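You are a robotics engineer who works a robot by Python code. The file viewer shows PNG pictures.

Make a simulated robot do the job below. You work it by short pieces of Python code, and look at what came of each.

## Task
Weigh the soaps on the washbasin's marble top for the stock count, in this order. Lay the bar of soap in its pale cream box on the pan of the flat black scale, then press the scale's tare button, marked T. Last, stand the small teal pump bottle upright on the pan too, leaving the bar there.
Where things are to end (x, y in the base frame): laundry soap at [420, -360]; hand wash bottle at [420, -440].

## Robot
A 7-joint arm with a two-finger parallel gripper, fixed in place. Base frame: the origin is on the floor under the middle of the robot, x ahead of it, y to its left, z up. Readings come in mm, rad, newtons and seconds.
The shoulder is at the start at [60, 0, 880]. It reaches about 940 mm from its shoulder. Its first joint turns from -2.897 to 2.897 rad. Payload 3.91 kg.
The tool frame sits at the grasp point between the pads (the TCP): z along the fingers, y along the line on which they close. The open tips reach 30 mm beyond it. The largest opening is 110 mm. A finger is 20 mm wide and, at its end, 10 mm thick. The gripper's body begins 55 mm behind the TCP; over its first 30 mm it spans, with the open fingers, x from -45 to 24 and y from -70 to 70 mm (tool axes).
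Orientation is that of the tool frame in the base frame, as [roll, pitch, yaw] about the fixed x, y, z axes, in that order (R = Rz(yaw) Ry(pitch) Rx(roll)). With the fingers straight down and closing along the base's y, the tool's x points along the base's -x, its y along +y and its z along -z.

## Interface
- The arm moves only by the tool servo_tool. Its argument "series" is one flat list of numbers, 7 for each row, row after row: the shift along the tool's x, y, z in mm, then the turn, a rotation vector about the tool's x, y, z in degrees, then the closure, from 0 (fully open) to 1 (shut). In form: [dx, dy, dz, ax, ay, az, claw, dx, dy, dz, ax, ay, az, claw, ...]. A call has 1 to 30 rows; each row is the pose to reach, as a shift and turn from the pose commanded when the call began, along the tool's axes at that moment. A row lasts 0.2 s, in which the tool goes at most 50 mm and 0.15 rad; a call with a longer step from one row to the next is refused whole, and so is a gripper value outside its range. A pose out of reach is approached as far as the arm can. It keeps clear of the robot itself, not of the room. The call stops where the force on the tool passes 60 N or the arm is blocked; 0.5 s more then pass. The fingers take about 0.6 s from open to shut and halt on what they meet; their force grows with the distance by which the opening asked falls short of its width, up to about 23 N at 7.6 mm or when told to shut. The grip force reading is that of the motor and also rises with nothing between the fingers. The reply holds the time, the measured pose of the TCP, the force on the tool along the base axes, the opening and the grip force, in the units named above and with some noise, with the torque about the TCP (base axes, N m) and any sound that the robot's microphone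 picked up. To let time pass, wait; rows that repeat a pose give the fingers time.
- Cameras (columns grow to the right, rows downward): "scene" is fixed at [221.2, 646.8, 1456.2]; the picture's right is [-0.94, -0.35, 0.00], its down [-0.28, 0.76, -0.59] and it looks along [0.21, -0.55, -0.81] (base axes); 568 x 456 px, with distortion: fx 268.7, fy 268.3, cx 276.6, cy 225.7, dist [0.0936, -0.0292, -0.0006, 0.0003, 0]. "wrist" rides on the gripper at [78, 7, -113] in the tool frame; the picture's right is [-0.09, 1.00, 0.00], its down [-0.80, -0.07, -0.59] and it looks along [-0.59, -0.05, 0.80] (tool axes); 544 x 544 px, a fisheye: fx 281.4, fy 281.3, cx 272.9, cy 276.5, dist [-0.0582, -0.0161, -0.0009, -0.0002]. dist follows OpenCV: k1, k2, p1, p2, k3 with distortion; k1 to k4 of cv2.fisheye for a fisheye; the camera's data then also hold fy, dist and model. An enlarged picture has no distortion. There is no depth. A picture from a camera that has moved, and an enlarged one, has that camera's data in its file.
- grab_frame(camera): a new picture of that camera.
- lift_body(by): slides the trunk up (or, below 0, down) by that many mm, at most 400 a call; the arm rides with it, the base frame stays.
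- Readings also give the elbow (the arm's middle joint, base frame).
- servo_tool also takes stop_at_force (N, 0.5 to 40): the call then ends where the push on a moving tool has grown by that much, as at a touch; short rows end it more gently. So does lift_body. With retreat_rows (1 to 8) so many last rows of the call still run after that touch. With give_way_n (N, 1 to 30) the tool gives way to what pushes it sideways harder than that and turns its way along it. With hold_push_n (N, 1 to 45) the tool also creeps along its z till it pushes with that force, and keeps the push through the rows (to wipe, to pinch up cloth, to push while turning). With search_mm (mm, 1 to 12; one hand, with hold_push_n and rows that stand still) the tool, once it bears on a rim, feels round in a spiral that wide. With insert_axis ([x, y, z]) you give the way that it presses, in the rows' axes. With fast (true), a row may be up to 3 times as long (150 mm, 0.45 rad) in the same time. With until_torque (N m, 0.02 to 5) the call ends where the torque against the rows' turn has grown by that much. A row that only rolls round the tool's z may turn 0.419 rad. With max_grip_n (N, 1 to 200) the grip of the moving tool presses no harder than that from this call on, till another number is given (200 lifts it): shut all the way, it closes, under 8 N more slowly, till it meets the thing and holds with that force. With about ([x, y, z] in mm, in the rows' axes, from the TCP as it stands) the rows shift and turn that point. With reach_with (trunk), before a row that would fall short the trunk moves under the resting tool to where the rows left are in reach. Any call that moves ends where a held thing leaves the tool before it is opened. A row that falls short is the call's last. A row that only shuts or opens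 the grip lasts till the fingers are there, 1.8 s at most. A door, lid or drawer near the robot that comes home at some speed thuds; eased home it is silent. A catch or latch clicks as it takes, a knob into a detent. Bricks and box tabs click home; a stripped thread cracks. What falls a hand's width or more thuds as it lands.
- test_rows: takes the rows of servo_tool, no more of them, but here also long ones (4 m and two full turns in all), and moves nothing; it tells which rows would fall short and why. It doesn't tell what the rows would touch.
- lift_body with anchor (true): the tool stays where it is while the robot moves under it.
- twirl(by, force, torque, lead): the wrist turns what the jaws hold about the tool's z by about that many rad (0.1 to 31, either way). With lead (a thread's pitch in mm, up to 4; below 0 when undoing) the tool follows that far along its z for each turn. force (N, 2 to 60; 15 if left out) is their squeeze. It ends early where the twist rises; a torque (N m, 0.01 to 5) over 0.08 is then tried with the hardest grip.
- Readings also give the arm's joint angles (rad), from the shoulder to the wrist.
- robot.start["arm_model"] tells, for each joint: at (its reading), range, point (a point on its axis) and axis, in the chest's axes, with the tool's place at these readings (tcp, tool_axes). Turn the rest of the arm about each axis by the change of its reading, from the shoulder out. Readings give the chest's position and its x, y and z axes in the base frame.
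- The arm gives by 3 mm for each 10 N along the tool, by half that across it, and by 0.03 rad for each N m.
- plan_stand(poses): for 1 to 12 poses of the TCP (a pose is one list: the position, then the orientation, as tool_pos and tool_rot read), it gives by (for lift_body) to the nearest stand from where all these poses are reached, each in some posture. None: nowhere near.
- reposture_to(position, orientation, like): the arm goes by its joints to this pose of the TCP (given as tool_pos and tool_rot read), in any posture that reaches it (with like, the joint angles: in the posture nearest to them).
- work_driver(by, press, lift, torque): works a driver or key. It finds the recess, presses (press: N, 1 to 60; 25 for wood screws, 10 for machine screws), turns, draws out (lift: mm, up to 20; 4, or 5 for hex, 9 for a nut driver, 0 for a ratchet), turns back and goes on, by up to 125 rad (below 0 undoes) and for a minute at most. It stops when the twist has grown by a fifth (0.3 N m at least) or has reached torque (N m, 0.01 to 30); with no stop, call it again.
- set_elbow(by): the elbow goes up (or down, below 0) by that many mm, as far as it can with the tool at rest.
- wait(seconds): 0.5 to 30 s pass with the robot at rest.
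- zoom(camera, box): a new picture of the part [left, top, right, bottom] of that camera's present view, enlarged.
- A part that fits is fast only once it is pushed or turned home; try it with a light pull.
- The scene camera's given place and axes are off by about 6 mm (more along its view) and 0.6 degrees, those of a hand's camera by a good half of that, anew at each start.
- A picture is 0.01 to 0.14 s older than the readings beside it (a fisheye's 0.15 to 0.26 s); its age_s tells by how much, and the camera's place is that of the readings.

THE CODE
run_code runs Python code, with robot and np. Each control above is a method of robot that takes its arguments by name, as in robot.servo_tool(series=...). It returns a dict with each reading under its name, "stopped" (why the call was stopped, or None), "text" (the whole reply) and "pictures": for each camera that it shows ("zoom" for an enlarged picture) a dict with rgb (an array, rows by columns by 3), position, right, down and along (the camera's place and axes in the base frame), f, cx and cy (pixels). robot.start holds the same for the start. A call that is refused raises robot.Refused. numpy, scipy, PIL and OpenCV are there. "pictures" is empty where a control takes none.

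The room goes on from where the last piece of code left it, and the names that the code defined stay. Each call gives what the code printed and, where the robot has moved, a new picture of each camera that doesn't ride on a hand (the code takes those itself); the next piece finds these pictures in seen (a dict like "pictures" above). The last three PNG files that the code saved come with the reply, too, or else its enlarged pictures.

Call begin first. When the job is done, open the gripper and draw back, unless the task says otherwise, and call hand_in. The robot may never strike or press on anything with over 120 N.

Request:
begin()

```text
The code runs in /workdir/runs/start0.
clock: 0.0
tool_pos: [483.2, -58.9, 969.3]
tool_rot: [-3.14, 0.0, 3.141]
contact_force: [0.1, 0.3, 0.8]
ft_torque: [0.0, -0.02, 0.0]
grip_width: 110.0
gripper_force: 0.0
joint angles: [0.36, 0.126, 0.241, 1.78, -0.031, 1.241, -0.112]
elbow: [141.2, -20.6, 1252.1]
trunk travel left (down, up): [-325.0, 285.0]
chest position: [-0.1, -0.1, 880.0]
chest axes: [[1.0, 0.0, 0.0], [0.0, 1.0, -0.0001], [0.0, 0.0001, 1.0]]
at 0 s; pictures: scene
```

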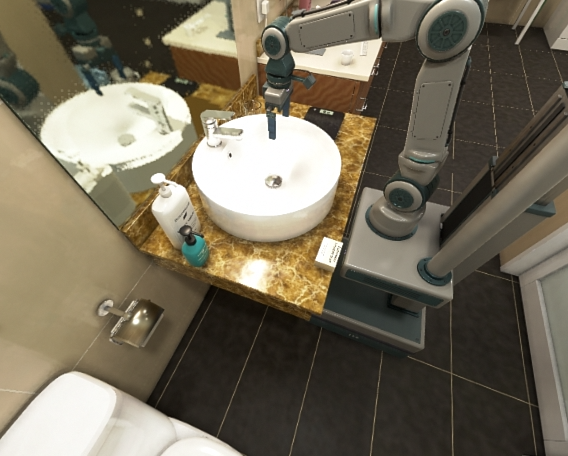

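```python
print(robot.start.keys())
print(robot.start['arm_model'])
print({k:v for k,v in robot.start['pictures']['scene'].items() if k!='rgb'})
from PIL import Image
a=robot.zoom(camera='scene',box=[130,150,260,280])
b=robot.zoom(camera='scene',box=[280,80,380,160])
c=robot.zoom(camera='scene',box=[290,215,370,295])
print(a['text'])
w=robot.grab_frame(camera='wrist')
print(w['text'])
print({k:v for k,v in w['pictures']['wrist'].items() if k!='rgb'})
def sv(p,n): Image.fromarray(p['rgb']).save(n)
ims=[x['pictures']['zoom']['rgb'] for x in (a,b,c)]
print([i.shape for i in ims])
sv(a['pictures']['zoom'],'a.png')
sv(b['pictures']['zoom'],'b.png')
sv(c['pictures']['zoom'],'c.png')
sv(w['pictures']['wrist'],'w.png')
```

```text
dict_keys(['stopped', 'text', 'clock', 'tool_pos', 'tool_rot', 'contact_force', 'ft_torque', 'grip_width', 'gripper_force', 'joint angles', 'elbow', 'trunk travel left (down, up)', 'chest position', 'chest axes', 'pictures', 'arm_model'])
{'at': [0.35919, 0.12549, 0.24016, 1.77971, -0.03159, 1.24023, -0.11083], 'range': [[-2.86234, 2.86234], [-1.46608, 2.05949], [-2.56563, 2.56563], [0.03491, 2.56563], [-2.86234, 2.86234], [-2.00713, 2.00713], [-3.00197, 3.00197]], 'point': [[60.0, 0.0, -159.9], [60.0, 0.0, 0.1], [73.3, -5.1, 113.2], [141.7, -21.2, 372.5], [259.1, -35.4, 371.9], [482.8, -60.3, 294.6], [482.8, -60.3, 224.6]], 'axis': [[0.0, 0.0001, -1.0], [0.3516, 0.9362, 0.0001], [0.1172, -0.0441, 0.9921], [0.1206, 0.9923, 0.0298], [0.94, -0.1045, -0.3247], [0.1105, 0.9939, -0.0001], [-0.0002, 0.0, -1.0]], 'slides': [False, False, False, False, False, False, False], 'tcp': [482.8, -60.3, 89.6], 'tool_axes': [[-1.0, -0.0001, 0.0002], [-0.0001, 1.0, 0.0], [-0.0002, 0.0, -1.0]]}
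{'position': array([ 221.2,  646.8, 1456.2]), 'right': array([-0.9363, -0.3513,  0.    ]), 'down': array([-0.2849,  0.7593, -0.5851]), 'along': array([ 0.2055, -0.5478, -0.811 ]), 'f': 268.7, 'cx': 276.6, 'cy': 225.7, 'fy': 268.3, 'dist': array([ 0.0936, -0.0292, -0.0006,  0.0003,  0.    ]), 'model': 'radial', 'age_s': 0.034}
3.50 times; it has an f, cx and cy of its own
taken
{'position': array([ 404.9,  -54. , 1083.5]), 'right': array([ 0.0873,  0.9961, -0.001 ]), 'down': array([ 0.8018, -0.0697,  0.5935]), 'along': array([ 0.5911, -0.0526, -0.8048]), 'f': 281.4, 'cx': 272.9, 'cy': 276.5, 'fy': 281.3, 'dist': array([-0.0582, -0.0161, -0.0009, -0.0002]), 'model': 'fisheye', 'age_s': 0.233}
[(453, 568, 3), (453, 568, 3), (453, 568, 3)]
at 0 s; pictures: b.png, c.png, w.png
```

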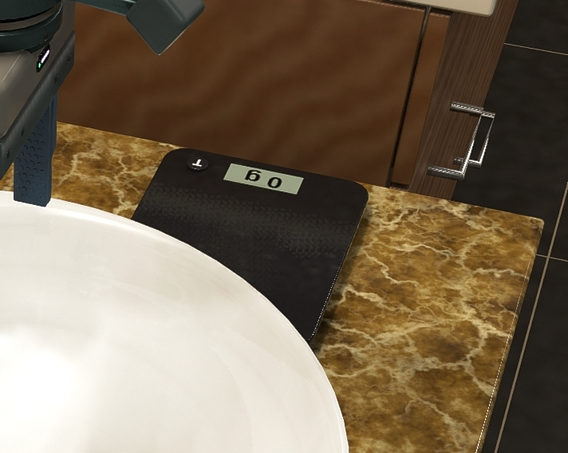

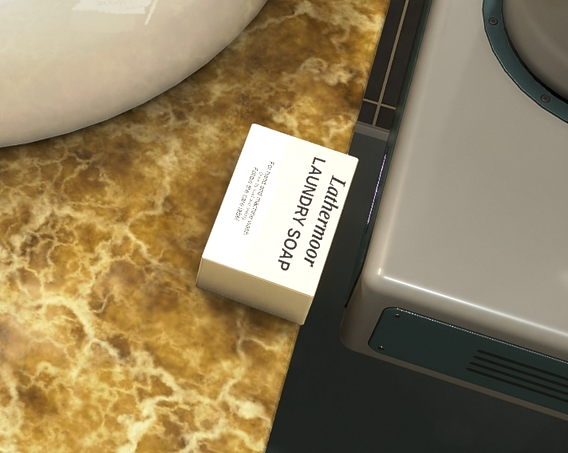

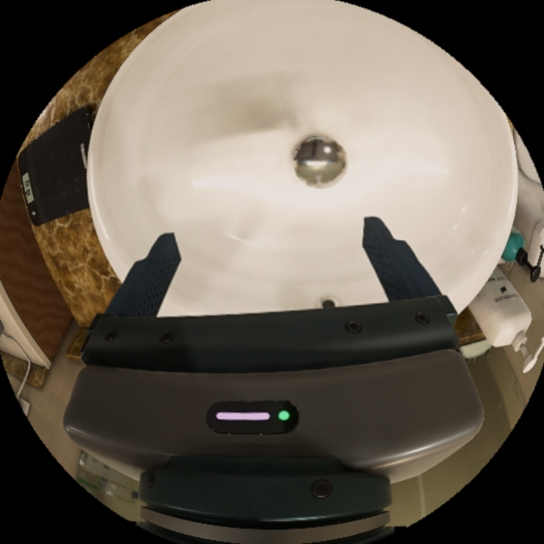

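View /workdir/runs/start0/a.png

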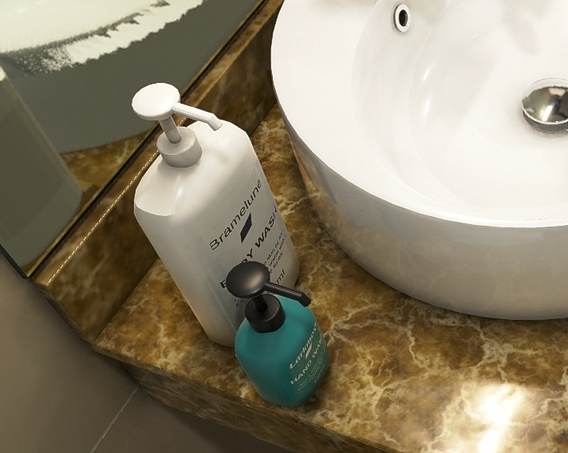

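```python
import cv2
from scipy.spatial.transform import Rotation as Rot
def ray(p,u,v):
    fx=p['f']; fy=p.get('fy',fx)
    K=np.array([[fx,0,p['cx']],[0,fy,p['cy']],[0,0,1.]])
    pt=np.array([[[u,v]]],float)
    m=p.get('model')
    if m=='fisheye':
        x,y=(u-p['cx'])/fx,(v-p['cy'])/fy
        rd=np.hypot(x,y); th=rd; k=p['dist']
        for i in range(50):
            th=rd/(1+k[0]*th**2+k[1]*th**4+k[2]*th**6+k[3]*th**8)
        s=np.sin(th)/max(rd,1e-9)
        d=x*s*p['right']+y*s*p['down']+np.cos(th)*p['along']
    else:
        if m=='radial' and p.get('dist') is not None:
            x,y=cv2.undistortPoints(pt,K,np.array(p['dist'],float))[0,0]
        else: x,y=(u-p['cx'])/fx,(v-p['cy'])/fy
        d=x*p['right']+y*p['down']+p['along']
    return np.array(p['position'],float), d/np.linalg.norm(d)
def onz(p,u,v,z):
    o,d=ray(p,u,v); return o+d*(z-o[2])/d[2]
def proj(p,P):
    q=np.array(P,float)-p['position']; x,y,z=q@p['right'],q@p['down'],q@p['along']
    fx=p['f']; fy=p.get('fy',fx); m=p.get('model')
    if m=='fisheye':
        r=np.hypot(x,y); th=np.arctan2(r,z); k=p['dist']
        rd=th*(1+k[0]*th**2+k[1]*th**4+k[2]*th**6+k[3]*th**8)
        return np.array([p['cx']+fx*rd*x/r,p['cy']+fy*rd*y/r])
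    x/=z;y/=z
    if m=='radial':
        k=p['dist']; r2=x*x+y*y; s=1+k[0]*r2+k[1]*r2*r2+k[4]*r2**3
        x,y=x*s+2*k[2]*x*y+k[3]*(r2+2*x*x), y*s+k[2]*(r2+2*y*y)+2*k[3]*x*y
    return np.array([p['cx']+fx*x,p['cy']+fy*y])
def tri(obs):
    A=np.zeros((3,3));b=np.zeros(3); rs=[ray(*o) for o in obs]
    for o,d in rs:
        M=np.eye(3)-np.outer(d,d);A+=M;b+=M@o
    P=np.linalg.solve(A,b)
    return P,[round(float(np.linalg.norm(np.cross(P-o,d))),1) for o,d in rs]
np.set_printoptions(precision=1,suppress=True)
S0=robot.start['pictures']['scene']; W0=w['pictures']['wrist']
ZA,ZB,ZC=[x['pictures']['zoom'] for x in (a,b,c)]
print({k:v for k,v in ZA.items() if k!='rgb'})
print('drain',tri([(S0,273,181),(W0,320,160)]))
print('T',tri([(ZB,197,162),(W0,33,213)]))
print('disp',tri([(ZB,262,180),(W0,27,187)]))
print('pump teal',tri([(ZA,247,277),(W0,535,273)]))
for z in (700,750,800):
    print(z,'counter corners',onz(ZB,543,218,z),onz(S0,321,316,z),onz(ZA,95,345,z),'soap',onz(ZC,302,325,z),onz(ZC,196,287,z),'teal',onz(ZA,295,385,z))
```

```text
{'position': array([ 221.2,  646.8, 1456.2]), 'right': array([-0.9, -0.4,  0. ]), 'down': array([-0.3,  0.8, -0.6]), 'along': array([ 0.2, -0.5, -0.8]), 'f': 941.0, 'cx': 563.4, 'cy': 263.2, 'age_s': 0.034}
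drain (array([479.4,  -5.6, 760.3]), [0.5, 0.5])
T (array([ 462.3, -473.1,  772. ]), [2.0, 2.0])
disp (array([ 411.7, -490.5,  757.2]), [1.8, 1.8])
pump teal (array([591.2, 346.9, 869.1]), [0.2, 0.2])
700 counter corners [ 192.4 -614.6  700. ] [189.5 381.7 700. ] [788.7 377.5 700. ] soap [188.9 240.9 700. ] [249.1 238.9 700. ] teal [592.7 348.9 700. ]
750 counter corners [ 194.3 -531.2  750. ] [191.6 399.2 750. ] [751.2 395.3 750. ] soap [191.  267.7 750. ] [247.3 265.9 750. ] teal [568.2 368.6 750. ]
800 counter corners [ 196.2 -447.8  800. ] [193.7 416.7 800. ] [713.7 413.1 800. ] soap [193.2 294.6 800. ] [245.4 292.9 800. ] teal [543.6 388.3 800. ]
at 0 s; pictures: none, as the robot has not moved
```

```python
np.set_printoptions(precision=3,suppress=True)
last=robot.start
state={'p':np.array(robot.start['tool_pos'],float),'R':Rot.from_euler('xyz',robot.start['tool_rot']).as_matrix(),'claw':0.0}
def upd(r):
    global last
    last=r
    state['p']=np.array(r['tool_pos'],float); state['R']=Rot.from_euler('xyz',r['tool_rot']).as_matrix()
def brief(r):
    print('t',r.get('clock'),'pos',r['tool_pos'],'rot',r['tool_rot'],'F',r['contact_force'],'T',r['ft_torque'],'w',r['grip_width'],'gf',r['gripper_force'],'stopped',r['stopped'])
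    print('   q',r['joint angles'],'elbow',r['elbow'], 'chest',r['chest position'])
    for l in r['text'].split('\n'):
        if not any(l.startswith(k) for k in ('clock','tool_','contact_f','ft_t','grip','joint a','elbow','trunk t','chest')): print('   >',l)
def Rdown(yaw=0.):
    # yaw in deg about base z from the start orientation
    return Rot.from_euler('z',yaw,degrees=True).as_matrix()@np.diag([-1.,1,-1])
def mkrows(p,R=None,claw=None,step=30,rstep=0.1,hold=1,smooth=True):
    p0,R0=state['p'],state['R']
    if R is None:R=R0
    if claw is None: claw=state['claw']
    d=R0.T@(np.array(p,float)-p0); rv=Rot.from_matrix(R0.T@R).as_rotvec()
    n=max(np.linalg.norm(d)/step,np.linalg.norm(rv)/rstep,1)
    if smooth and n>2:
        n=int(np.ceil(n))+2
        wts=np.ones(n); wts[0]=wts[-1]=1/3; wts[1]=wts[-2]=2/3
        s=np.cumsum(wts)/wts.sum()
    else:
        n=int(np.ceil(n)); s=np.arange(1,n+1)/n
    s=list(s)+[1.]*hold
    return [list(d*t)+list(np.degrees(rv)*t)+[claw] for t in s]
def flat(rows): return [float(x) for r in rows for x in r]
def goto(p,R=None,claw=None,step=30,rstep=0.1,hold=1,quiet=False,**kw):
    p=np.array(p,float)
    if R is None:R=state['R']
    rows=mkrows(p,R,claw,step,rstep,hold)
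    if len(rows)>30:
        mid=(p+state['p'])/2; Rm=state['R']@Rot.from_rotvec(Rot.from_matrix(state['R'].T@R).as_rotvec()/2).as_matrix()
        r=goto(mid,Rm,claw,step,rstep,0,True,**kw)
        if r['stopped']: brief(r); return r
        return goto(p,R,claw,step,rstep,hold,quiet,**kw)
    r=robot.servo_tool(series=flat(rows),**kw)
    if claw is not None: state['claw']=claw
    upd(r)
    if not r['stopped'] and np.linalg.norm(state['p']-p)<2.5:
        state['p']=p; state['R']=R
    if not quiet: brief(r)
    return r
def test(p,R=None):
    r=robot.test_rows(series=flat(mkrows(p,R,step=45,rstep=0.14,hold=0,smooth=False)))
    print(r['text']); return r
def wpic(n=None):
    robot.wait(seconds=0.5)
    p=robot.grab_frame(camera='wrist')['pictures']['wrist']
    if n: sv(p,n)
    return p
def zm(cam,box,n=None):
    p=robot.zoom(camera=cam,box=[int(x) for x in box])['pictures']['zoom']
    if n: sv(p,n)
    return p
r=goto([483,-59,1060],Rdown(0))
test([450,-400,1000],Rdown(0))
```

```text
t 1.6 pos [483.2, -61.2, 1061.6] rot [-3.14, 0.0, 3.141] F [0.2, 0.5, 0.5] T [0.0, -0.01, -0.04] w 110.0 gf 0.1 stopped None
   q [0.353, 0.101, 0.234, 1.545, -0.024, 1.497, -0.119] elbow [132.6, -20.1, 1254.9] chest [-0.1, -0.1, 880.0]
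   > joints allow a turn about the tool's z of: [3.142, -2.793]
every row is in reach
at 2 s; pictures: scene
```

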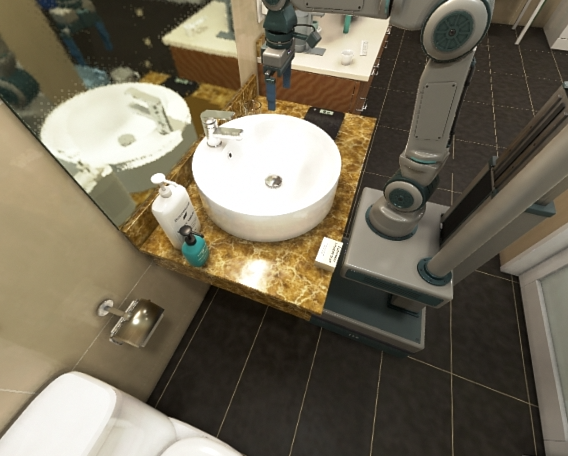

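```python
r=goto([440,-400,1020],Rdown(0))
W1=wpic('w1.png')
print(W1['position'])
```

```text
t 5.0 pos [440.4, -399.3, 1015.3] rot [-3.14, 0.0, 3.141] F [-0.7, 0.4, 0.9] T [-0.02, 0.0, 0.0] w 110.0 gf 0.1 stopped None
   q [0.789, 0.45, -0.035, 1.183, 0.016, 1.51, -0.82] elbow [199.8, -142.6, 1207.1] chest [-0.1, -0.3, 880.0]
   > joints allow a turn about the tool's z of: [4.363, -2.443]
[ 362.1 -392.9 1130.5]
at 6 s; pictures: scene, w1.png
```

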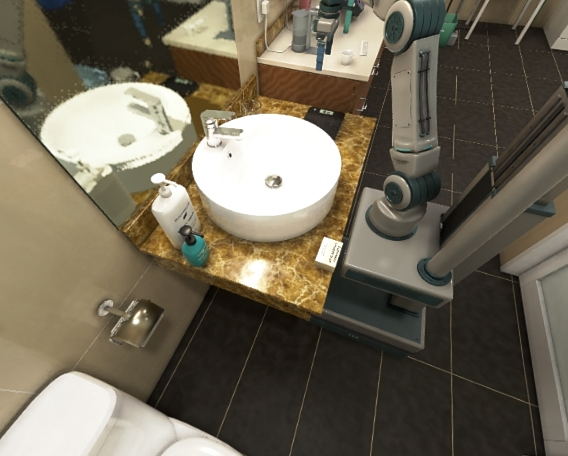

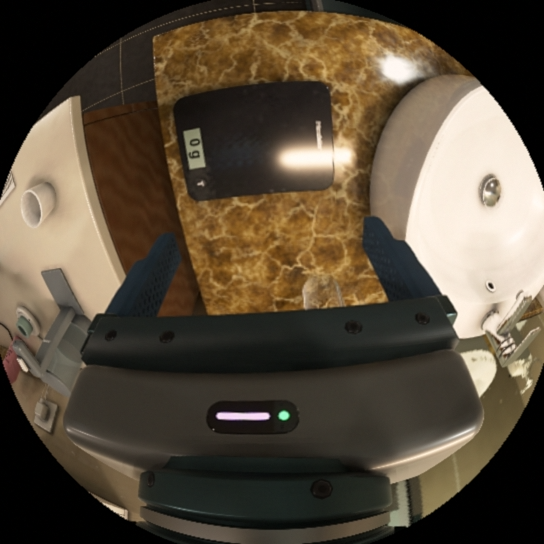

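```python
Z1=zm('wrist',[160,60,360,230],'z1.png')
Z1b=zm('wrist',[240,220,400,340],'z1b.png')
print({k:v for k,v in Z1.items() if k!='rgb'})
for i in range(3): print(robot.wait(seconds=0.5)['tool_pos'])
```

```text
{'position': array([ 362.1, -392.9, 1130.5]), 'right': array([0.086, 0.996, 0.001]), 'down': array([ 0.801, -0.07 ,  0.595]), 'along': array([ 0.593, -0.051, -0.804]), 'f': 511.7, 'cx': 314.0, 'cy': 616.2, 'age_s': 0.243}
[440.5, -398.9, 1015.4]
[440.5, -398.9, 1015.4]
[440.5, -399.0, 1015.4]
at 7 s; pictures: scene, z1.png, z1b.png
```

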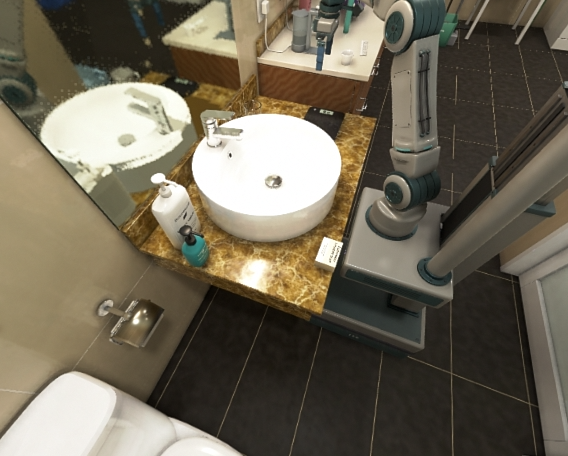

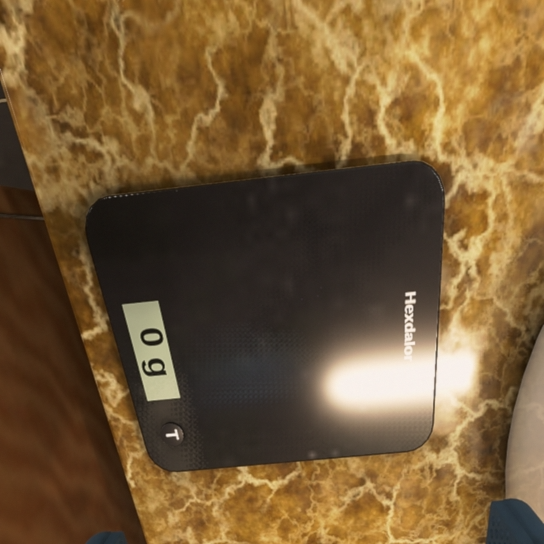

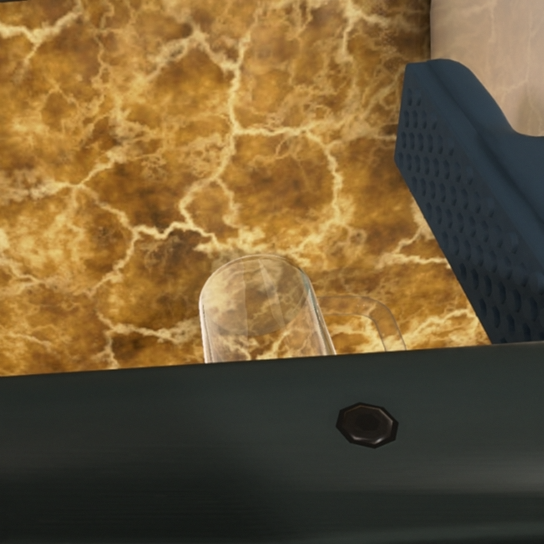

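```python
def zat(P,half=70,n=None):
    p=wpic()
    u,v=proj(p,P)
    u=np.clip(u,half,544-half);v=np.clip(v,half,544-half)
    return zm('wrist',[u-half,v-half,u+half,v+half],n)
r=goto([400,-450,920],Rdown(0))
W2=wpic('w2.png')
Z2=zat([425,-410,760],135,'z2.png')
r=goto([480,-380,930],Rdown(0))
Z3=zat([425,-410,760],135,'z3.png')
```

```text
t 8.6 pos [399.7, -450.5, 920.3] rot [-3.14, 0.0, 3.141] F [0.4, 0.3, -1.1] T [0.01, -0.02, 0.01] w 110.0 gf 0.0 stopped None
   q [0.887, 0.511, -0.058, 1.361, 0.03, 1.272, -0.946] elbow [195.9, -169.9, 1192.9] chest [-0.0, -0.2, 880.0]
   > joints allow a turn about the tool's z of: [4.538, -2.269]
t 11.3 pos [477.7, -378.6, 932.4] rot [-3.14, 0.0, 3.141] F [0.3, 0.2, 1.0] T [0.01, -0.02, 0.01] w 110.0 gf 0.0 stopped None
   q [0.716, 0.506, -0.03, 1.335, 0.014, 1.302, -0.745] elbow [225.0, -141.8, 1196.1] chest [-0.0, -0.2, 880.0]
   > joints allow a turn about the tool's z of: [4.363, -2.443]
at 12 s; pictures: scene, w2.png, z2.png, z3.png
```

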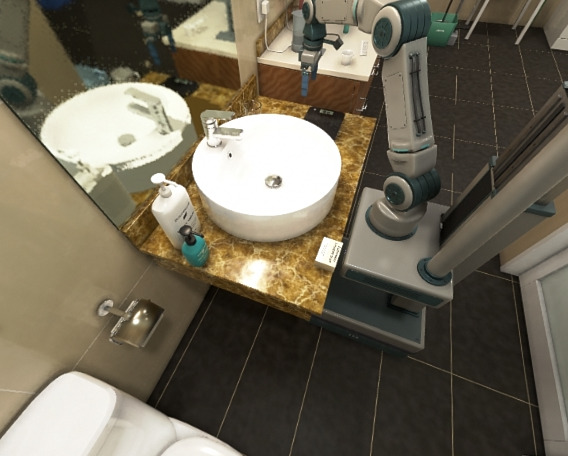

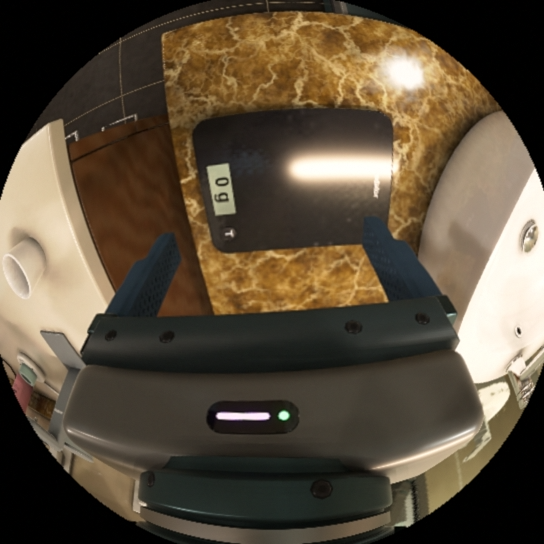

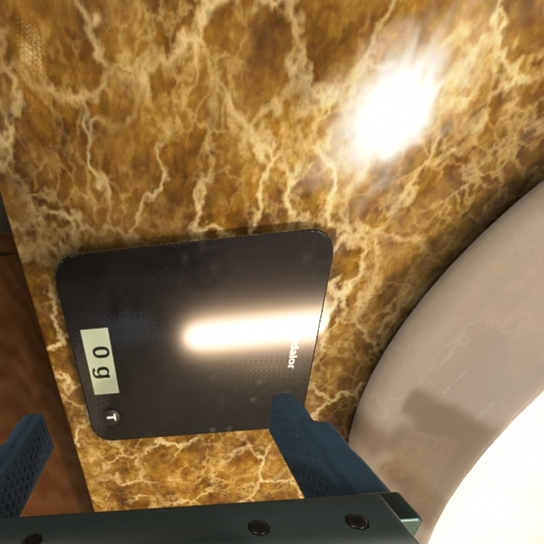

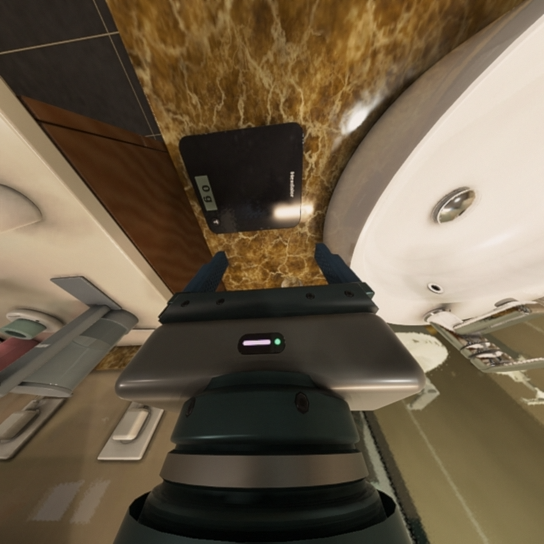

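```python
np.set_printoptions(precision=1,suppress=True)
Z4=zat([470,-480,760],45,'z4.png')
print('T',tri([(Z1,172,434),(Z2,111.5,417),(W2,229.5,233),(Z3,216,221)]))
print('T+scene',tri([(Z1,172,434),(Z2,111.5,417),(ZB,197,162)]))
for nm,o in dict(d1=[(Z1,122,304),(Z2,80,329),(ZB,298,195)],d2=[(Z1,158,301),(Z2,108,328),(ZB,303,178)],d3=[(Z1,180,398),(Z2,119,393),(ZB,223,180)],d4=[(Z1,147,402),(Z2,94,395),(ZB,230,163)]).items():
    print(nm,tri(o[:2]))
for z in (755,760,765,770):
    print(z,[onz(Z1,*uv,z) for uv in [(83,200),(445,157),(432,448),(153,473)]])
    print(z,[onz(Z2,*uv,z) for uv in [(52,254),(336,226),(95,440)]])
```

```text
T (array([ 470.4, -508.6,  738. ]), [1.6, 0.3, 1.1, 0.6])
T+scene (array([ 466.4, -505.6,  752.3]), [1.3, 2.8, 1.6])
d1 (array([ 386.6, -524.4,  725.5]), [1.2, 1.2])
d2 (array([ 386.3, -497.4,  733.9]), [1.2, 1.2])
d3 (array([ 447.6, -497.9,  733.3]), [1.0, 1.0])
d4 (array([ 449.4, -524.5,  728.5]), [0.9, 0.9])
755 [array([ 333.7, -522.4,  755. ]), array([ 333. , -318.1,  755. ]), array([ 493.4, -317.1,  755. ]), array([ 494.3, -526.4,  755. ])]
755 [array([ 327.4, -523.5,  755. ]), array([ 329.1, -321.6,  755. ]), array([ 486.2, -526.1,  755. ])]
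760 [array([ 334.1, -520.7,  760. ]), array([ 333.3, -319.1,  760. ]), array([ 491.7, -318.1,  760. ]), array([ 492.5, -524.6,  760. ])]
760 [array([ 327.3, -522.1,  760. ]), array([ 328.9, -323.8,  760. ]), array([ 483.3, -524.6,  760. ])]
765 [array([ 334.5, -518.9,  765. ]), array([ 333.7, -320.1,  765. ]), array([ 489.9, -319.1,  765. ]), array([ 490.8, -522.8,  765. ])]
765 [array([ 327.2, -520.6,  765. ]), array([ 328.8, -326. ,  765. ]), array([ 480.3, -523.1,  765. ])]
770 [array([ 334.8, -517.2,  770. ]), array([ 334.1, -321.1,  770. ]), array([ 488.2, -320.1,  770. ]), array([ 489., -521.,  770.])]
770 [array([ 327.1, -519.2,  770. ]), array([ 328.6, -328.1,  770. ]), array([ 477.3, -521.6,  770. ])]
at 12 s; pictures: scene, z4.png
```

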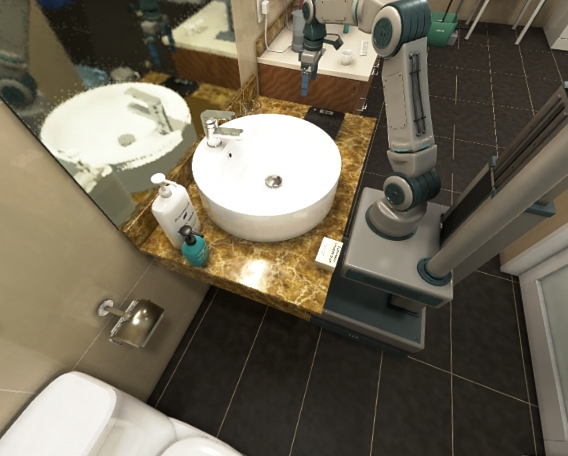

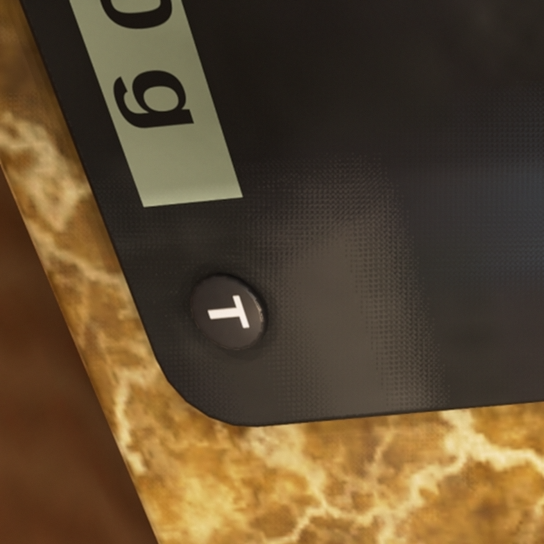

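```python
views=[]
def cap():
    robot.wait(seconds=0.5)
    r=robot.wait(seconds=0.5)
    p=robot.grab_frame(camera='wrist')['pictures']['wrist']
    z=zm('wrist',[160,70,390,300])
    views.append((r,p,z)); return p,z
cap()
for pos,yaw in [((420,-420,930),50),((400,-380,930),100),((380,-420,900),30),((420,-440,930),-50),((400,-440,930),-100)]:
    r=goto(pos,Rdown(yaw),rstep=0.12)
    cap()
im=np.vstack([np.hstack([v[2]['rgb'] for v in views[:3]]),np.hstack([v[2]['rgb'] for v in views[3:6]])])
Image.fromarray(im).save('m.png')
```

```text
t 15.8 pos [421.7, -421.1, 930.7] rot [3.14, 0.002, -2.262] F [0.5, 0.6, -0.7] T [0.01, -0.03, -0.02] w 110.0 gf 0.2 stopped None
   q [0.97, 0.483, 0.159, 1.382, -0.073, 1.285, -1.686] elbow [184.9, -172.2, 1195.1] chest [-0.0, -0.2, 880.0]
   > joints allow a turn about the tool's z of: [5.411, -1.92]
t 19.1 pos [402.2, -381.3, 931.4] rot [-3.14, 0.01, -1.395] F [0.7, -0.3, 0.1] T [0.01, 0.05, -0.01] w 110.0 gf 0.0 stopped None
   q [1.087, 0.384, 0.328, 1.553, -0.12, 1.232, -2.489] elbow [152.1, -151.4, 1218.1] chest [-0.0, -0.1, 880.0]
   > joints allow a turn about the tool's z of: [6.283, -1.222]
t 23.1 pos [379.4, -419.6, 898.1] rot [-3.14, 0.0, -2.618] F [0.0, 0.1, 0.1] T [-0.01, -0.02, 0.0] w 110.0 gf 0.0 stopped None
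   q [0.972, 0.426, 0.07, 1.56, -0.03, 1.152, -1.422] elbow [168.5, -156.1, 1211.3] chest [-0.1, -0.1, 880.0]
   > joints allow a turn about the tool's z of: [5.236, -1.745]
t 27.2 pos [419.3, -441.2, 929.3] rot [-3.14, -0.001, 2.267] F [-0.3, 1.3, -0.4] T [-0.01, 0.03, -0.04] w 110.0 gf 0.0 stopped None
   q [0.752, 0.525, -0.206, 1.323, 0.105, 1.304, -0.086] elbow [215.8, -159.1, 1190.3] chest [-0.0, -0.2, 880.0]
   > joints allow a turn about the tool's z of: [3.665, -3.665]
t 30.6 pos [399.9, -440.9, 928.2] rot [-3.141, 0.004, 1.393] F [1.3, -0.1, -0.6] T [0.02, 0.0, -0.01] w 110.0 gf 0.0 stopped None
   q [0.651, 0.506, -0.391, 1.384, 0.192, 1.285, 0.695] elbow [220.6, -142.2, 1195.1] chest [-0.0, -0.2, 880.0]
   > joints allow a turn about the tool's z of: [2.793, -4.014]
at 32 s; pictures: scene, m.png
```

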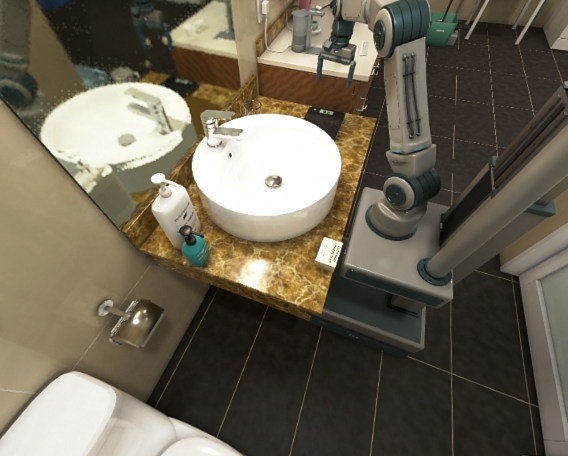

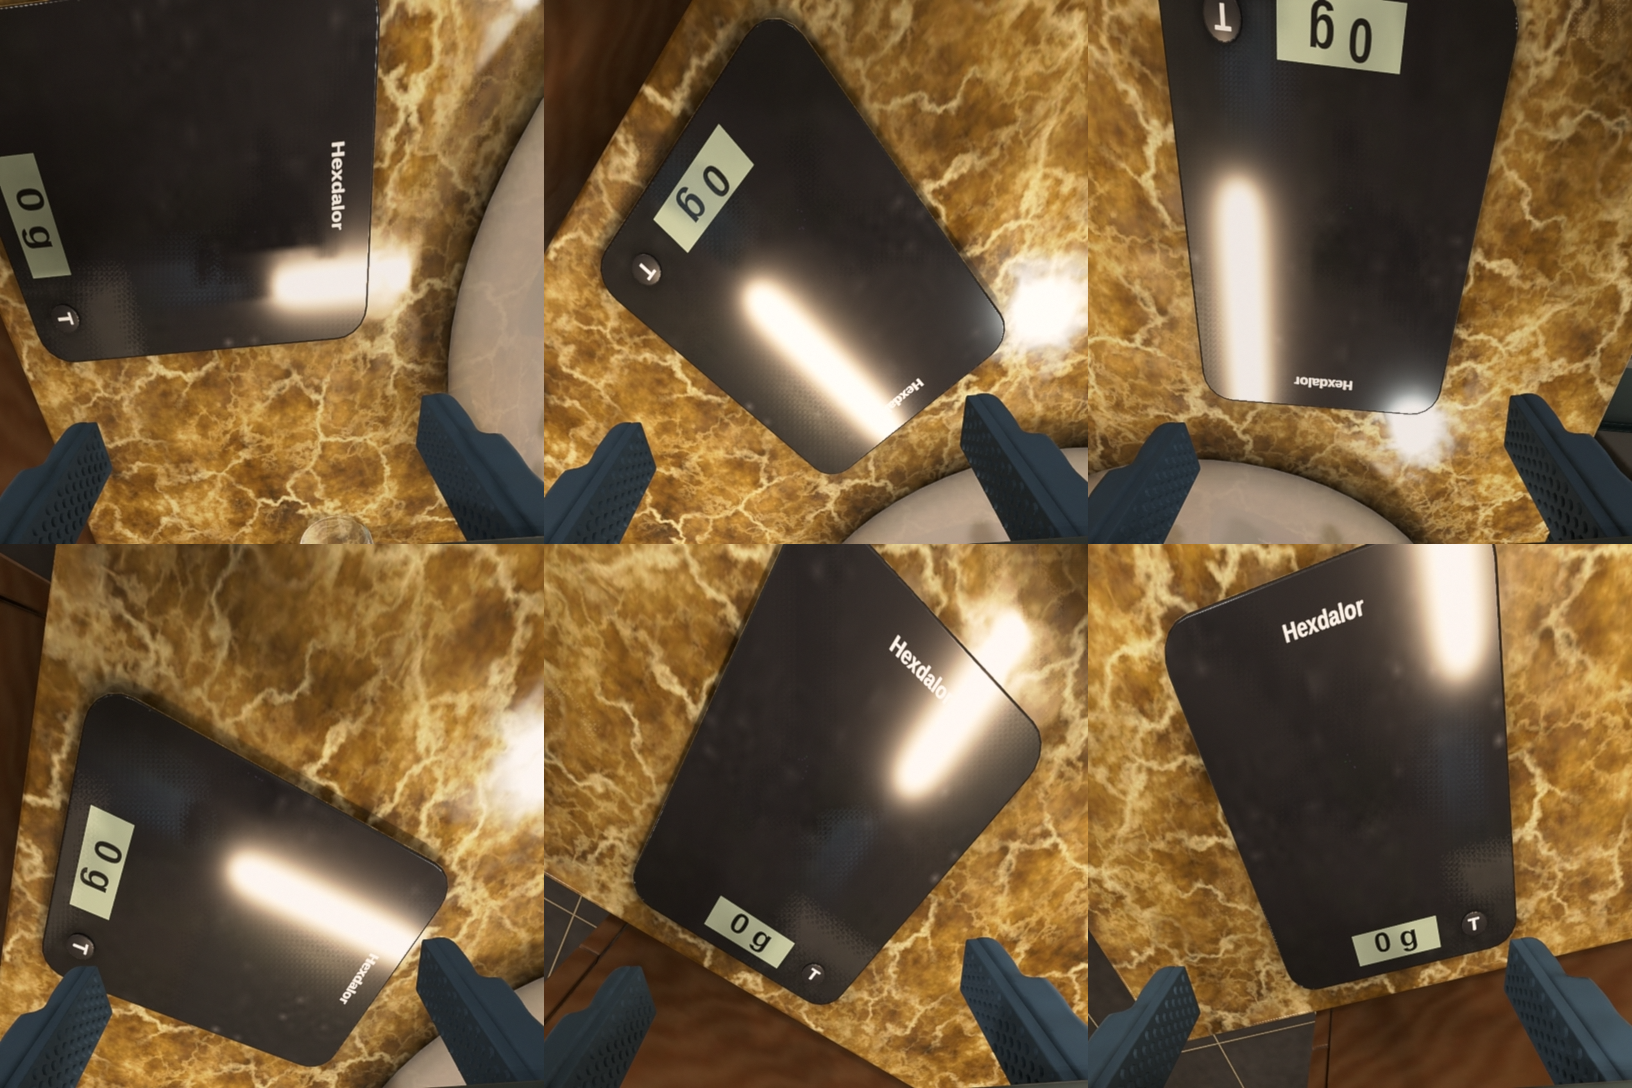

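```python
from scipy.optimize import least_squares
def projN(p,P):
    q=P-p['position']; x,y,z=q@p['right'],q@p['down'],q@p['along']
    fx=p['f']; fy=p.get('fy',fx); m=p.get('model')
    if m=='fisheye':
        r=np.hypot(x,y)+1e-9; th=np.arctan2(r,z); k=p['dist']
        rd=th*(1+k[0]*th**2+k[1]*th**4+k[2]*th**6+k[3]*th**8)
        return p['cx']+fx*rd*x/r,p['cy']+fy*rd*y/r
    x=x/z;y=y/z
    if m=='radial':
        k=p['dist']; r2=x*x+y*y; s=1+k[0]*r2+k[1]*r2*r2+k[4]*r2**3
        x,y=x*s+2*k[2]*x*y+k[3]*(r2+2*x*x), y*s+k[2]*(r2+2*y*y)+2*k[3]*x*y
    return p['cx']+fx*x,p['cy']+fy*y
def ortho(p,z,x0,x1,y0,y1,s=2.):
    # picture: up = +x, left = +y
    X,Y=np.meshgrid(np.arange(x1,x0,-1/s),np.arange(y1,y0,-1/s),indexing='ij')
    P=np.stack([X,Y,np.full_like(X,z)],-1)
    u,v=projN(p,P)
    return cv2.remap(p['rgb'],u.astype(np.float32),v.astype(np.float32),cv2.INTER_CUBIC)
pics=[v[2] for v in views]+[Z1,Z2]
sift=cv2.SIFT_create(contrastThreshold=0.02)
zz=720;box=(220,680,-560,-230);s=1.5
feats=[]
for p in pics:
    o=ortho(p,zz,*box,s=s)
    hsv=cv2.cvtColor(o,cv2.COLOR_RGB2HSV)
    mask=((hsv[...,0]>12)&(hsv[...,0]<30)&(hsv[...,1]>70)&(hsv[...,2]>70)).astype(np.uint8)
    mask=cv2.erode(cv2.morphologyEx(mask,cv2.MORPH_CLOSE,np.ones((5,5))),np.ones((15,15)))
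    k,d=sift.detectAndCompute(cv2.cvtColor(o,cv2.COLOR_RGB2GRAY),mask)
    xy=np.array([[box[1]-q.pt[1]/s,box[3]-q.pt[0]/s,zz] for q in k])
    feats.append((xy,d))
M=[]
bf=cv2.BFMatcher()
def cam(p): return np.stack([p['right'],p['down'],p['along']],1)
for i in range(len(pics)):
  for j in range(i+1,len(pics)):
    ms=[m for m,n in bf.knnMatch(feats[i][1],feats[j][1],k=2) if m.distance<0.7*n.distance]
    A=np.array([feats[i][0][m.queryIdx] for m in ms]);B=np.array([feats[j][0][m.trainIdx] for m in ms])
    if len(ms)<5: continue
    ok=np.linalg.norm(A-B,axis=1)<25
    A,B=A[ok],B[ok]
    if len(A)<5: continue
    med=np.median(A-B,0); ok=np.linalg.norm(A-B-med,axis=1)<5
    A,B=A[ok],B[ok]
    print(i,j,len(A),med)
    if len(A)>60:
        ii=np.random.choice(len(A),60,replace=False);A,B=A[ii],B[ii]
    M.append((i,j,(A-pics[i]['position'])@cam(pics[i]),(B-pics[j]['position'])@cam(pics[j])))
def res(x):
    out=[]
    dR=Rot.from_rotvec(np.radians(x[3:6])).as_matrix()
    for i,j,a,b in M:
        PP=[]
        for k,d in ((i,a),(j,b)):
            C=cam(pics[k]); o=pics[k]['position']+C@x[:3]; D=d@(C@dR).T
            PP.append(o+D*((x[6]-o[2])/D[:,2])[:,None])
        out.append((PP[0]-PP[1])[:,:2].ravel()/3)
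    out.append(x[:3]/3);out.append(x[3:6]/0.35)
    return np.concatenate(out)
sol=least_squares(res,[0,0,0,0,0,0,720],loss='soft_l1',f_scale=0.5)
np.set_printoptions(precision=2,suppress=True)
print(sol.x,np.std(sol.fun[:-6])*3, np.sqrt(np.diag(np.linalg.inv(sol.jac.T@sol.jac))))
```

```text
0 1 887 [-3.8 -0.9  0. ]
0 2 406 [-4.9 -1.4  0. ]
0 3 273 [-1.3  1.2  0. ]
0 4 580 [ 3.1 -3.2  0. ]
0 5 327 [ 0.5 -4.7  0. ]
0 6 730 [-0.4  0.   0. ]
0 7 489 [ 1.6 -0.8  0. ]
1 2 775 [-1.2 -0.2  0. ]
1 3 737 [2.2 2.4 0. ]
1 4 851 [ 6.4 -2.1  0. ]
1 5 672 [ 4.  -3.5  0. ]
1 6 903 [3.1 1.1 0. ]
1 7 924 [5.1 0.2 0. ]
2 3 653 [3.4 2.6 0. ]
2 4 538 [ 7.2 -1.   0. ]
2 5 614 [ 5.3 -3.1  0. ]
2 6 789 [4.4 1.7 0. ]
2 7 744 [6.3 0.3 0. ]
3 4 557 [ 3.8 -3.6  0. ]
3 5 570 [ 1.9 -5.7  0. ]
3 6 722 [ 0.8 -0.9  0. ]
3 7 838 [ 2.9 -2.2  0. ]
4 5 775 [-1.9 -1.9  0. ]
4 6 834 [-3.2  3.   0. ]
4 7 762 [-0.9  1.6  0. ]
5 6 867 [-1.1  4.9  0. ]
5 7 845 [1.  3.4 0. ]
6 7 918 [ 2.1 -1.4  0. ]
[  1.59  31.65 -37.68   0.23   0.06   0.34 767.97] 1.0147834795711417 [ 0.53 11.81 15.72  0.07  0.1   0.09 19.63]
at 32 s; pictures: none, as the robot has not moved
```

```python
zc=cam(pics[0]).T@np.array([0,0,1.])
def res2(x): return np.concatenate([res(x),[100*(x[:3]@zc)]])
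sol=least_squares(res2,[0,0,0,0,0,0,720])
print(sol.x,np.std(sol.fun[:-7])*3, np.sqrt(np.diag(np.linalg.inv(sol.jac.T@sol.jac))))
CAL=sol.x.copy()
def fix(p):
    q=dict(p); C=cam(p); q['position']=p['position']+C@CAL[:3]
    C2=C@Rot.from_rotvec(np.radians(CAL[3:6])).as_matrix()
    q['right'],q['down'],q['along']=C2.T
    return q
F=[fix(p) for p in pics]
Tobs=[(F[0],65,318),(F[1],647-544,270),(F[2],1222-1088,17),(F[3],80,947-544),(F[4],814-544,973-544),(F[5],1473-1088,923-544),(F[6],172,434),(F[7],111.5,417),(fix(Z4),228,312)]
print(tri(Tobs))
print(tri([(F[0],71,275),(F[1],688-544,252),(F[2],1277-1088,60),(F[3],110,920-544),(F[4],794-544,944-544),(F[5],1436-1088,916-544)]))
print(tri([(F[0],34,154),(F[1],754-544,164),(F[2],1400-1088,74),(F[3],135,825-544),(F[4],720-544,896-544),(F[5],1352-1088,937-544)]))
o=np.hstack([ortho(F[k],735,300,540,-560,-280,2) for k in (1,3,6)])
Image.fromarray(o).save('o.png')
```

```text
[  1.55   2.03   1.5    0.18   0.12   0.27 718.95] 1.0667203331811055 [0.44 0.3  0.22 0.06 0.08 0.07 0.41]
(array([ 472.  , -506.09,  739.77]), [0.3, 1.5, 0.6, 1.3, 1.3, 0.8, 0.3, 1.1, 0.2])
(array([ 447.02, -494.04,  739.69]), [0.6, 1.2, 0.2, 0.8, 0.8, 1.3])
(array([ 387.08, -494.  ,  739.23]), [0.9, 1.3, 0.6, 0.8, 0.7, 1.1])
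at 32 s; pictures: o.png
```

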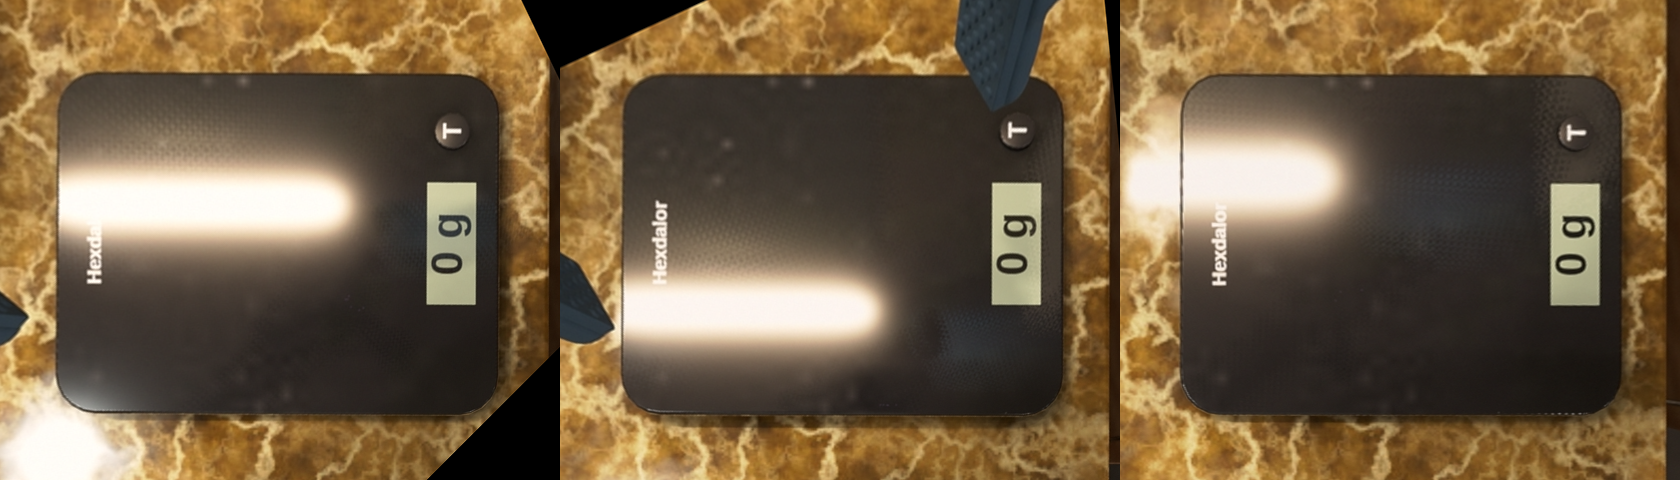

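```python
def fpic(n=None): return fix(wpic(n))
def fz(P,half=70,n=None): return fix(zat(P,half,n))
r=goto([420,-380,1010],Rdown(0),rstep=0.12)
r=goto([420,0,1010],Rdown(0),step=40)
r=goto([300,260,950],Rdown(0),step=40)
W5=fpic('w5.png')
Z5=fz([220,210,740],60,'z5.png')
```

```text
t 35.3 pos [418.8, -379.9, 1009.6] rot [-3.139, 0.003, -3.14] F [0.0, 0.9, -0.4] T [0.0, -0.02, 0.03] w 110.0 gf 0.2 stopped None
   q [0.761, 0.363, -0.072, 1.339, 0.024, 1.438, -0.833] elbow [179.3, -121.2, 1221.6] chest [-0.1, -0.1, 880.0]
   > joints allow a turn about the tool's z of: [4.538, -2.269]
t 38.2 pos [418.0, 1.9, 1004.9] rot [-3.139, 0.003, 3.141] F [-1.2, 0.1, -0.3] T [-0.06, 0.01, 0.01] w 110.0 gf 0.1 stopped None
   q [0.278, -0.079, 0.267, 1.899, 0.017, 1.316, -0.014] elbow [68.6, 8.5, 1263.3] chest [-0.1, -0.1, 880.0]
   > joints allow a turn about the tool's z of: [2.967, -2.967]
t 40.8 pos [299.7, 259.0, 951.6] rot [-3.139, 0.003, 3.141] F [0.1, -0.2, -0.9] T [0.02, -0.03, 0.0] w 110.0 gf 0.0 stopped None
   q [0.03, -0.079, 0.812, 2.032, 0.059, 1.166, 0.761] elbow [59.0, 27.1, 1260.4] chest [-0.1, -0.0, 880.0]
   > joints allow a turn about the tool's z of: [2.443, -3.665]
at 42 s; pictures: scene, w5.png, z5.png
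```

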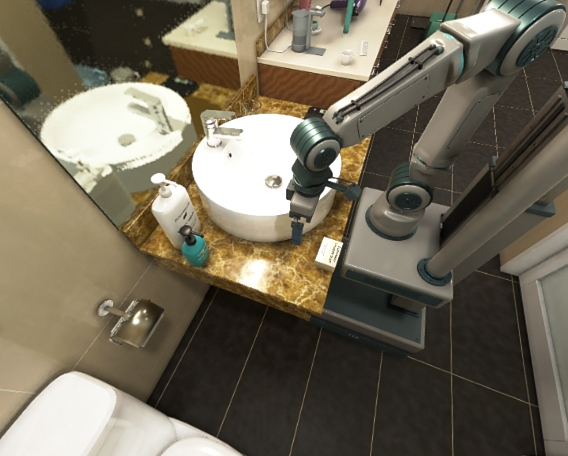

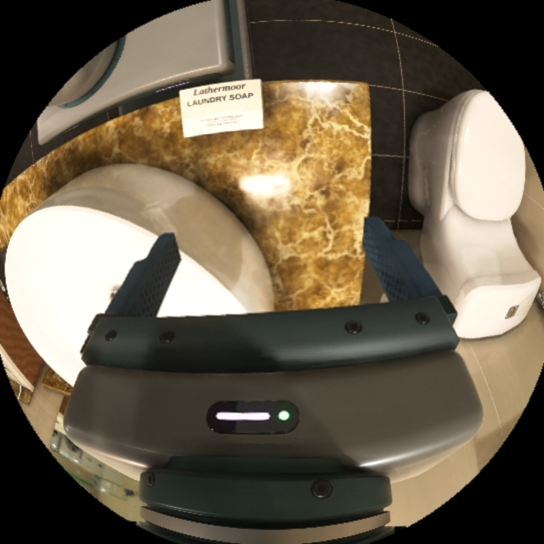

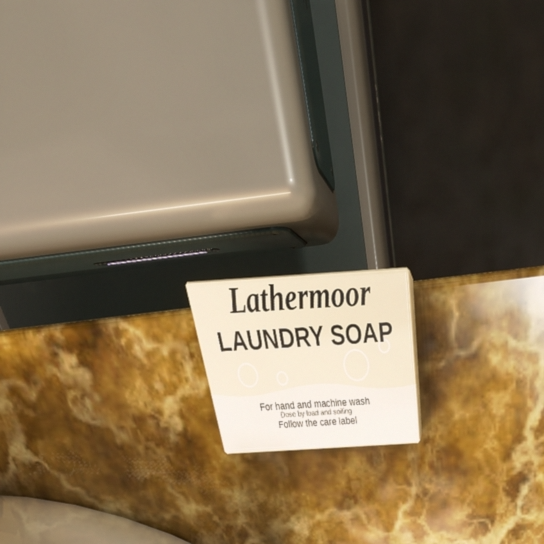

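```python
r=goto([270,280,900],Rdown(-70),rstep=0.12)
Z6=fz([220,210,740],60,'z6.png')
r=goto([500,350,1010],Rdown(0),rstep=0.12)
W7=fpic('w7.png')
Z7=fz([610,330,800],80,'z7.png')
```

```text
t 44.8 pos [270.5, 278.4, 903.4] rot [-3.139, 0.0, 1.918] F [0.6, -0.4, 0.0] T [-0.03, -0.02, 0.06] w 110.0 gf 0.0 stopped None
   q [0.028, -0.024, 0.937, 2.142, 0.024, 1.018, 2.119] elbow [75.9, 31.1, 1261.5] chest [-0.2, -0.0, 880.0]
   > joints allow a turn about the tool's z of: [0.873, -5.061]
t 48.4 pos [499.6, 349.9, 1009.0] rot [-3.141, 0.001, -3.137] F [0.3, -1.2, 0.4] T [-0.04, -0.01, 0.0] w 110.0 gf 0.1 stopped None
   q [-0.134, 0.646, 1.0, 1.152, -0.532, 1.599, 1.007] elbow [298.9, 61.8, 1171.9] chest [-0.2, -0.1, 880.4]
   > joints allow a turn about the tool's z of: [2.269, -4.363]
at 49 s; pictures: scene, z6.png, w7.png, z7.png
```

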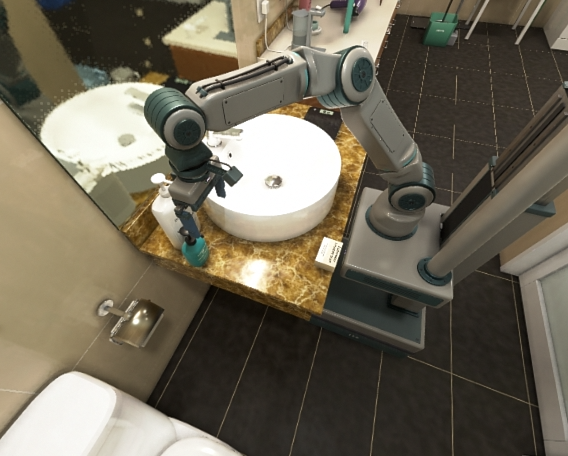

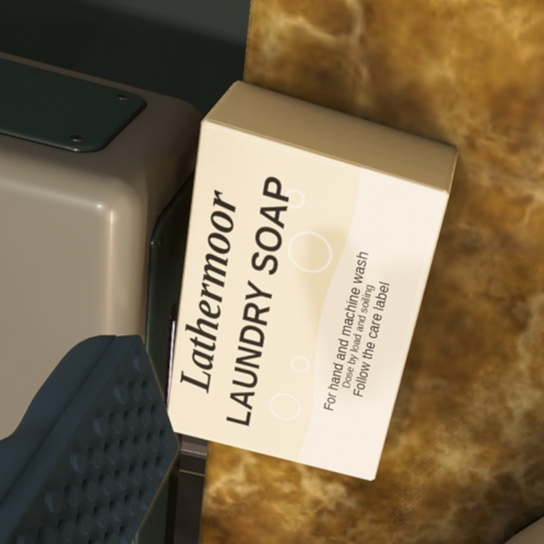

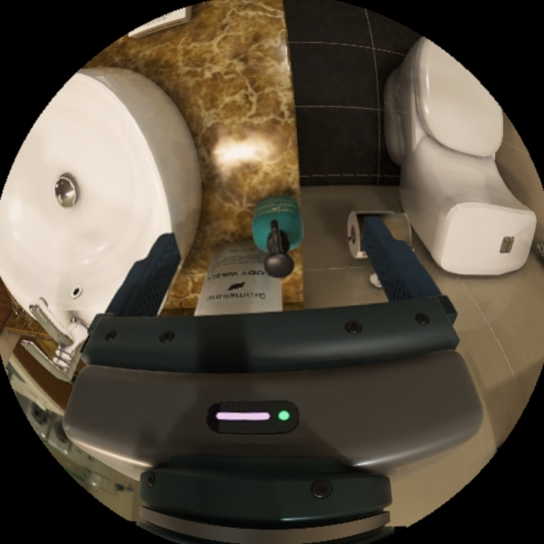

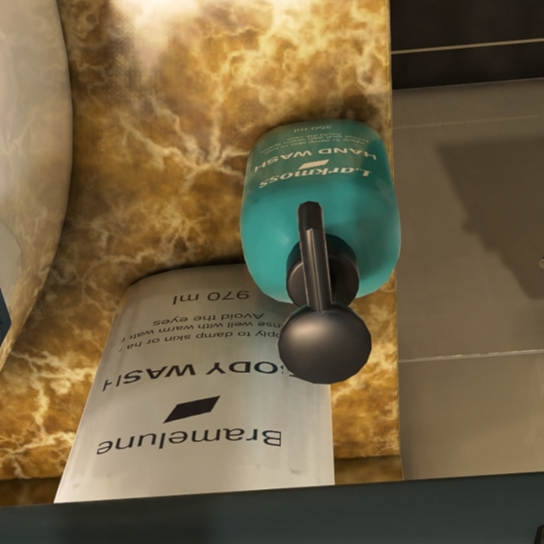

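```python
def Rt(yaw=0,tilt=0): return Rot.from_euler('z',yaw,degrees=True).as_matrix()@Rot.from_euler('y',-tilt,degrees=True).as_matrix()@np.diag([-1.,1,-1])
test([470,350,900],Rt(0,30))
r=goto([470,350,900],Rt(0,30))
Z8=fz([600,350,810],85,'z8.png')
test([560,470,960],Rt(-70,15))
r=goto([520,450,980],Rt(-30,15))
r=goto([570,470,960],Rt(-80,15))
Z9=fz([610,340,820],95,'z9.png')
```

```text
every row is in reach
t 51.3 pos [468.7, 350.3, 898.8] rot [3.137, 0.522, -3.141] F [-0.2, 0.0, -0.1] T [0.0, 0.0, 0.0] w 110.0 gf 0.1 stopped None
   q [-0.175, 0.412, 0.852, 1.84, -0.965, 0.922, 1.51] elbow [228.1, 58.2, 1219.7] chest [-1.0, 0.4, 881.3]
   > joints allow a turn about the tool's z of: [1.571, -4.712]
would fall short: row 9 (row 9: the arm is stretched; short by 19.0 mm and 0.14 rad; the last pose is in reach with the trunk moved by 100.0 mm; with reach_with the robot looks for a place from which the rows are in reach)
t 53.7 pos [517.9, 449.5, 979.9] rot [-3.14, 0.264, 2.622] F [0.4, 0.1, -0.1] T [0.02, 0.02, 0.01] w 110.0 gf 0.0 stopped None
   q [-0.555, 0.81, 0.756, 0.843, -0.784, 1.646, 1.595] elbow [294.6, 177.0, 1120.7] chest [-0.1, 1.7, 880.3]
   > joints allow a turn about the tool's z of: [1.571, -4.712]
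t 55.3 pos [541.9, 460.9, 968.6] rot [-3.138, 0.256, 2.2] F [0.5, -0.2, -0.6] T [0.0, 0.03, -0.02] w 110.0 gf 0.1 stopped None
   q [-0.768, 1.094, 0.719, 0.208, -0.929, 1.95, 1.761] elbow [298.2, 262.7, 1027.5] chest [1.2, -0.7, 880.4]
   > out of reach, approached as far as the arm can: row 6 (row 6: the arm is stretched; short by 6.0 mm and 0.07 rad)
   > joints allow a turn about the tool's z of: [1.222, -4.712]
at 56 s; pictures: scene, z8.png, z9.png
```

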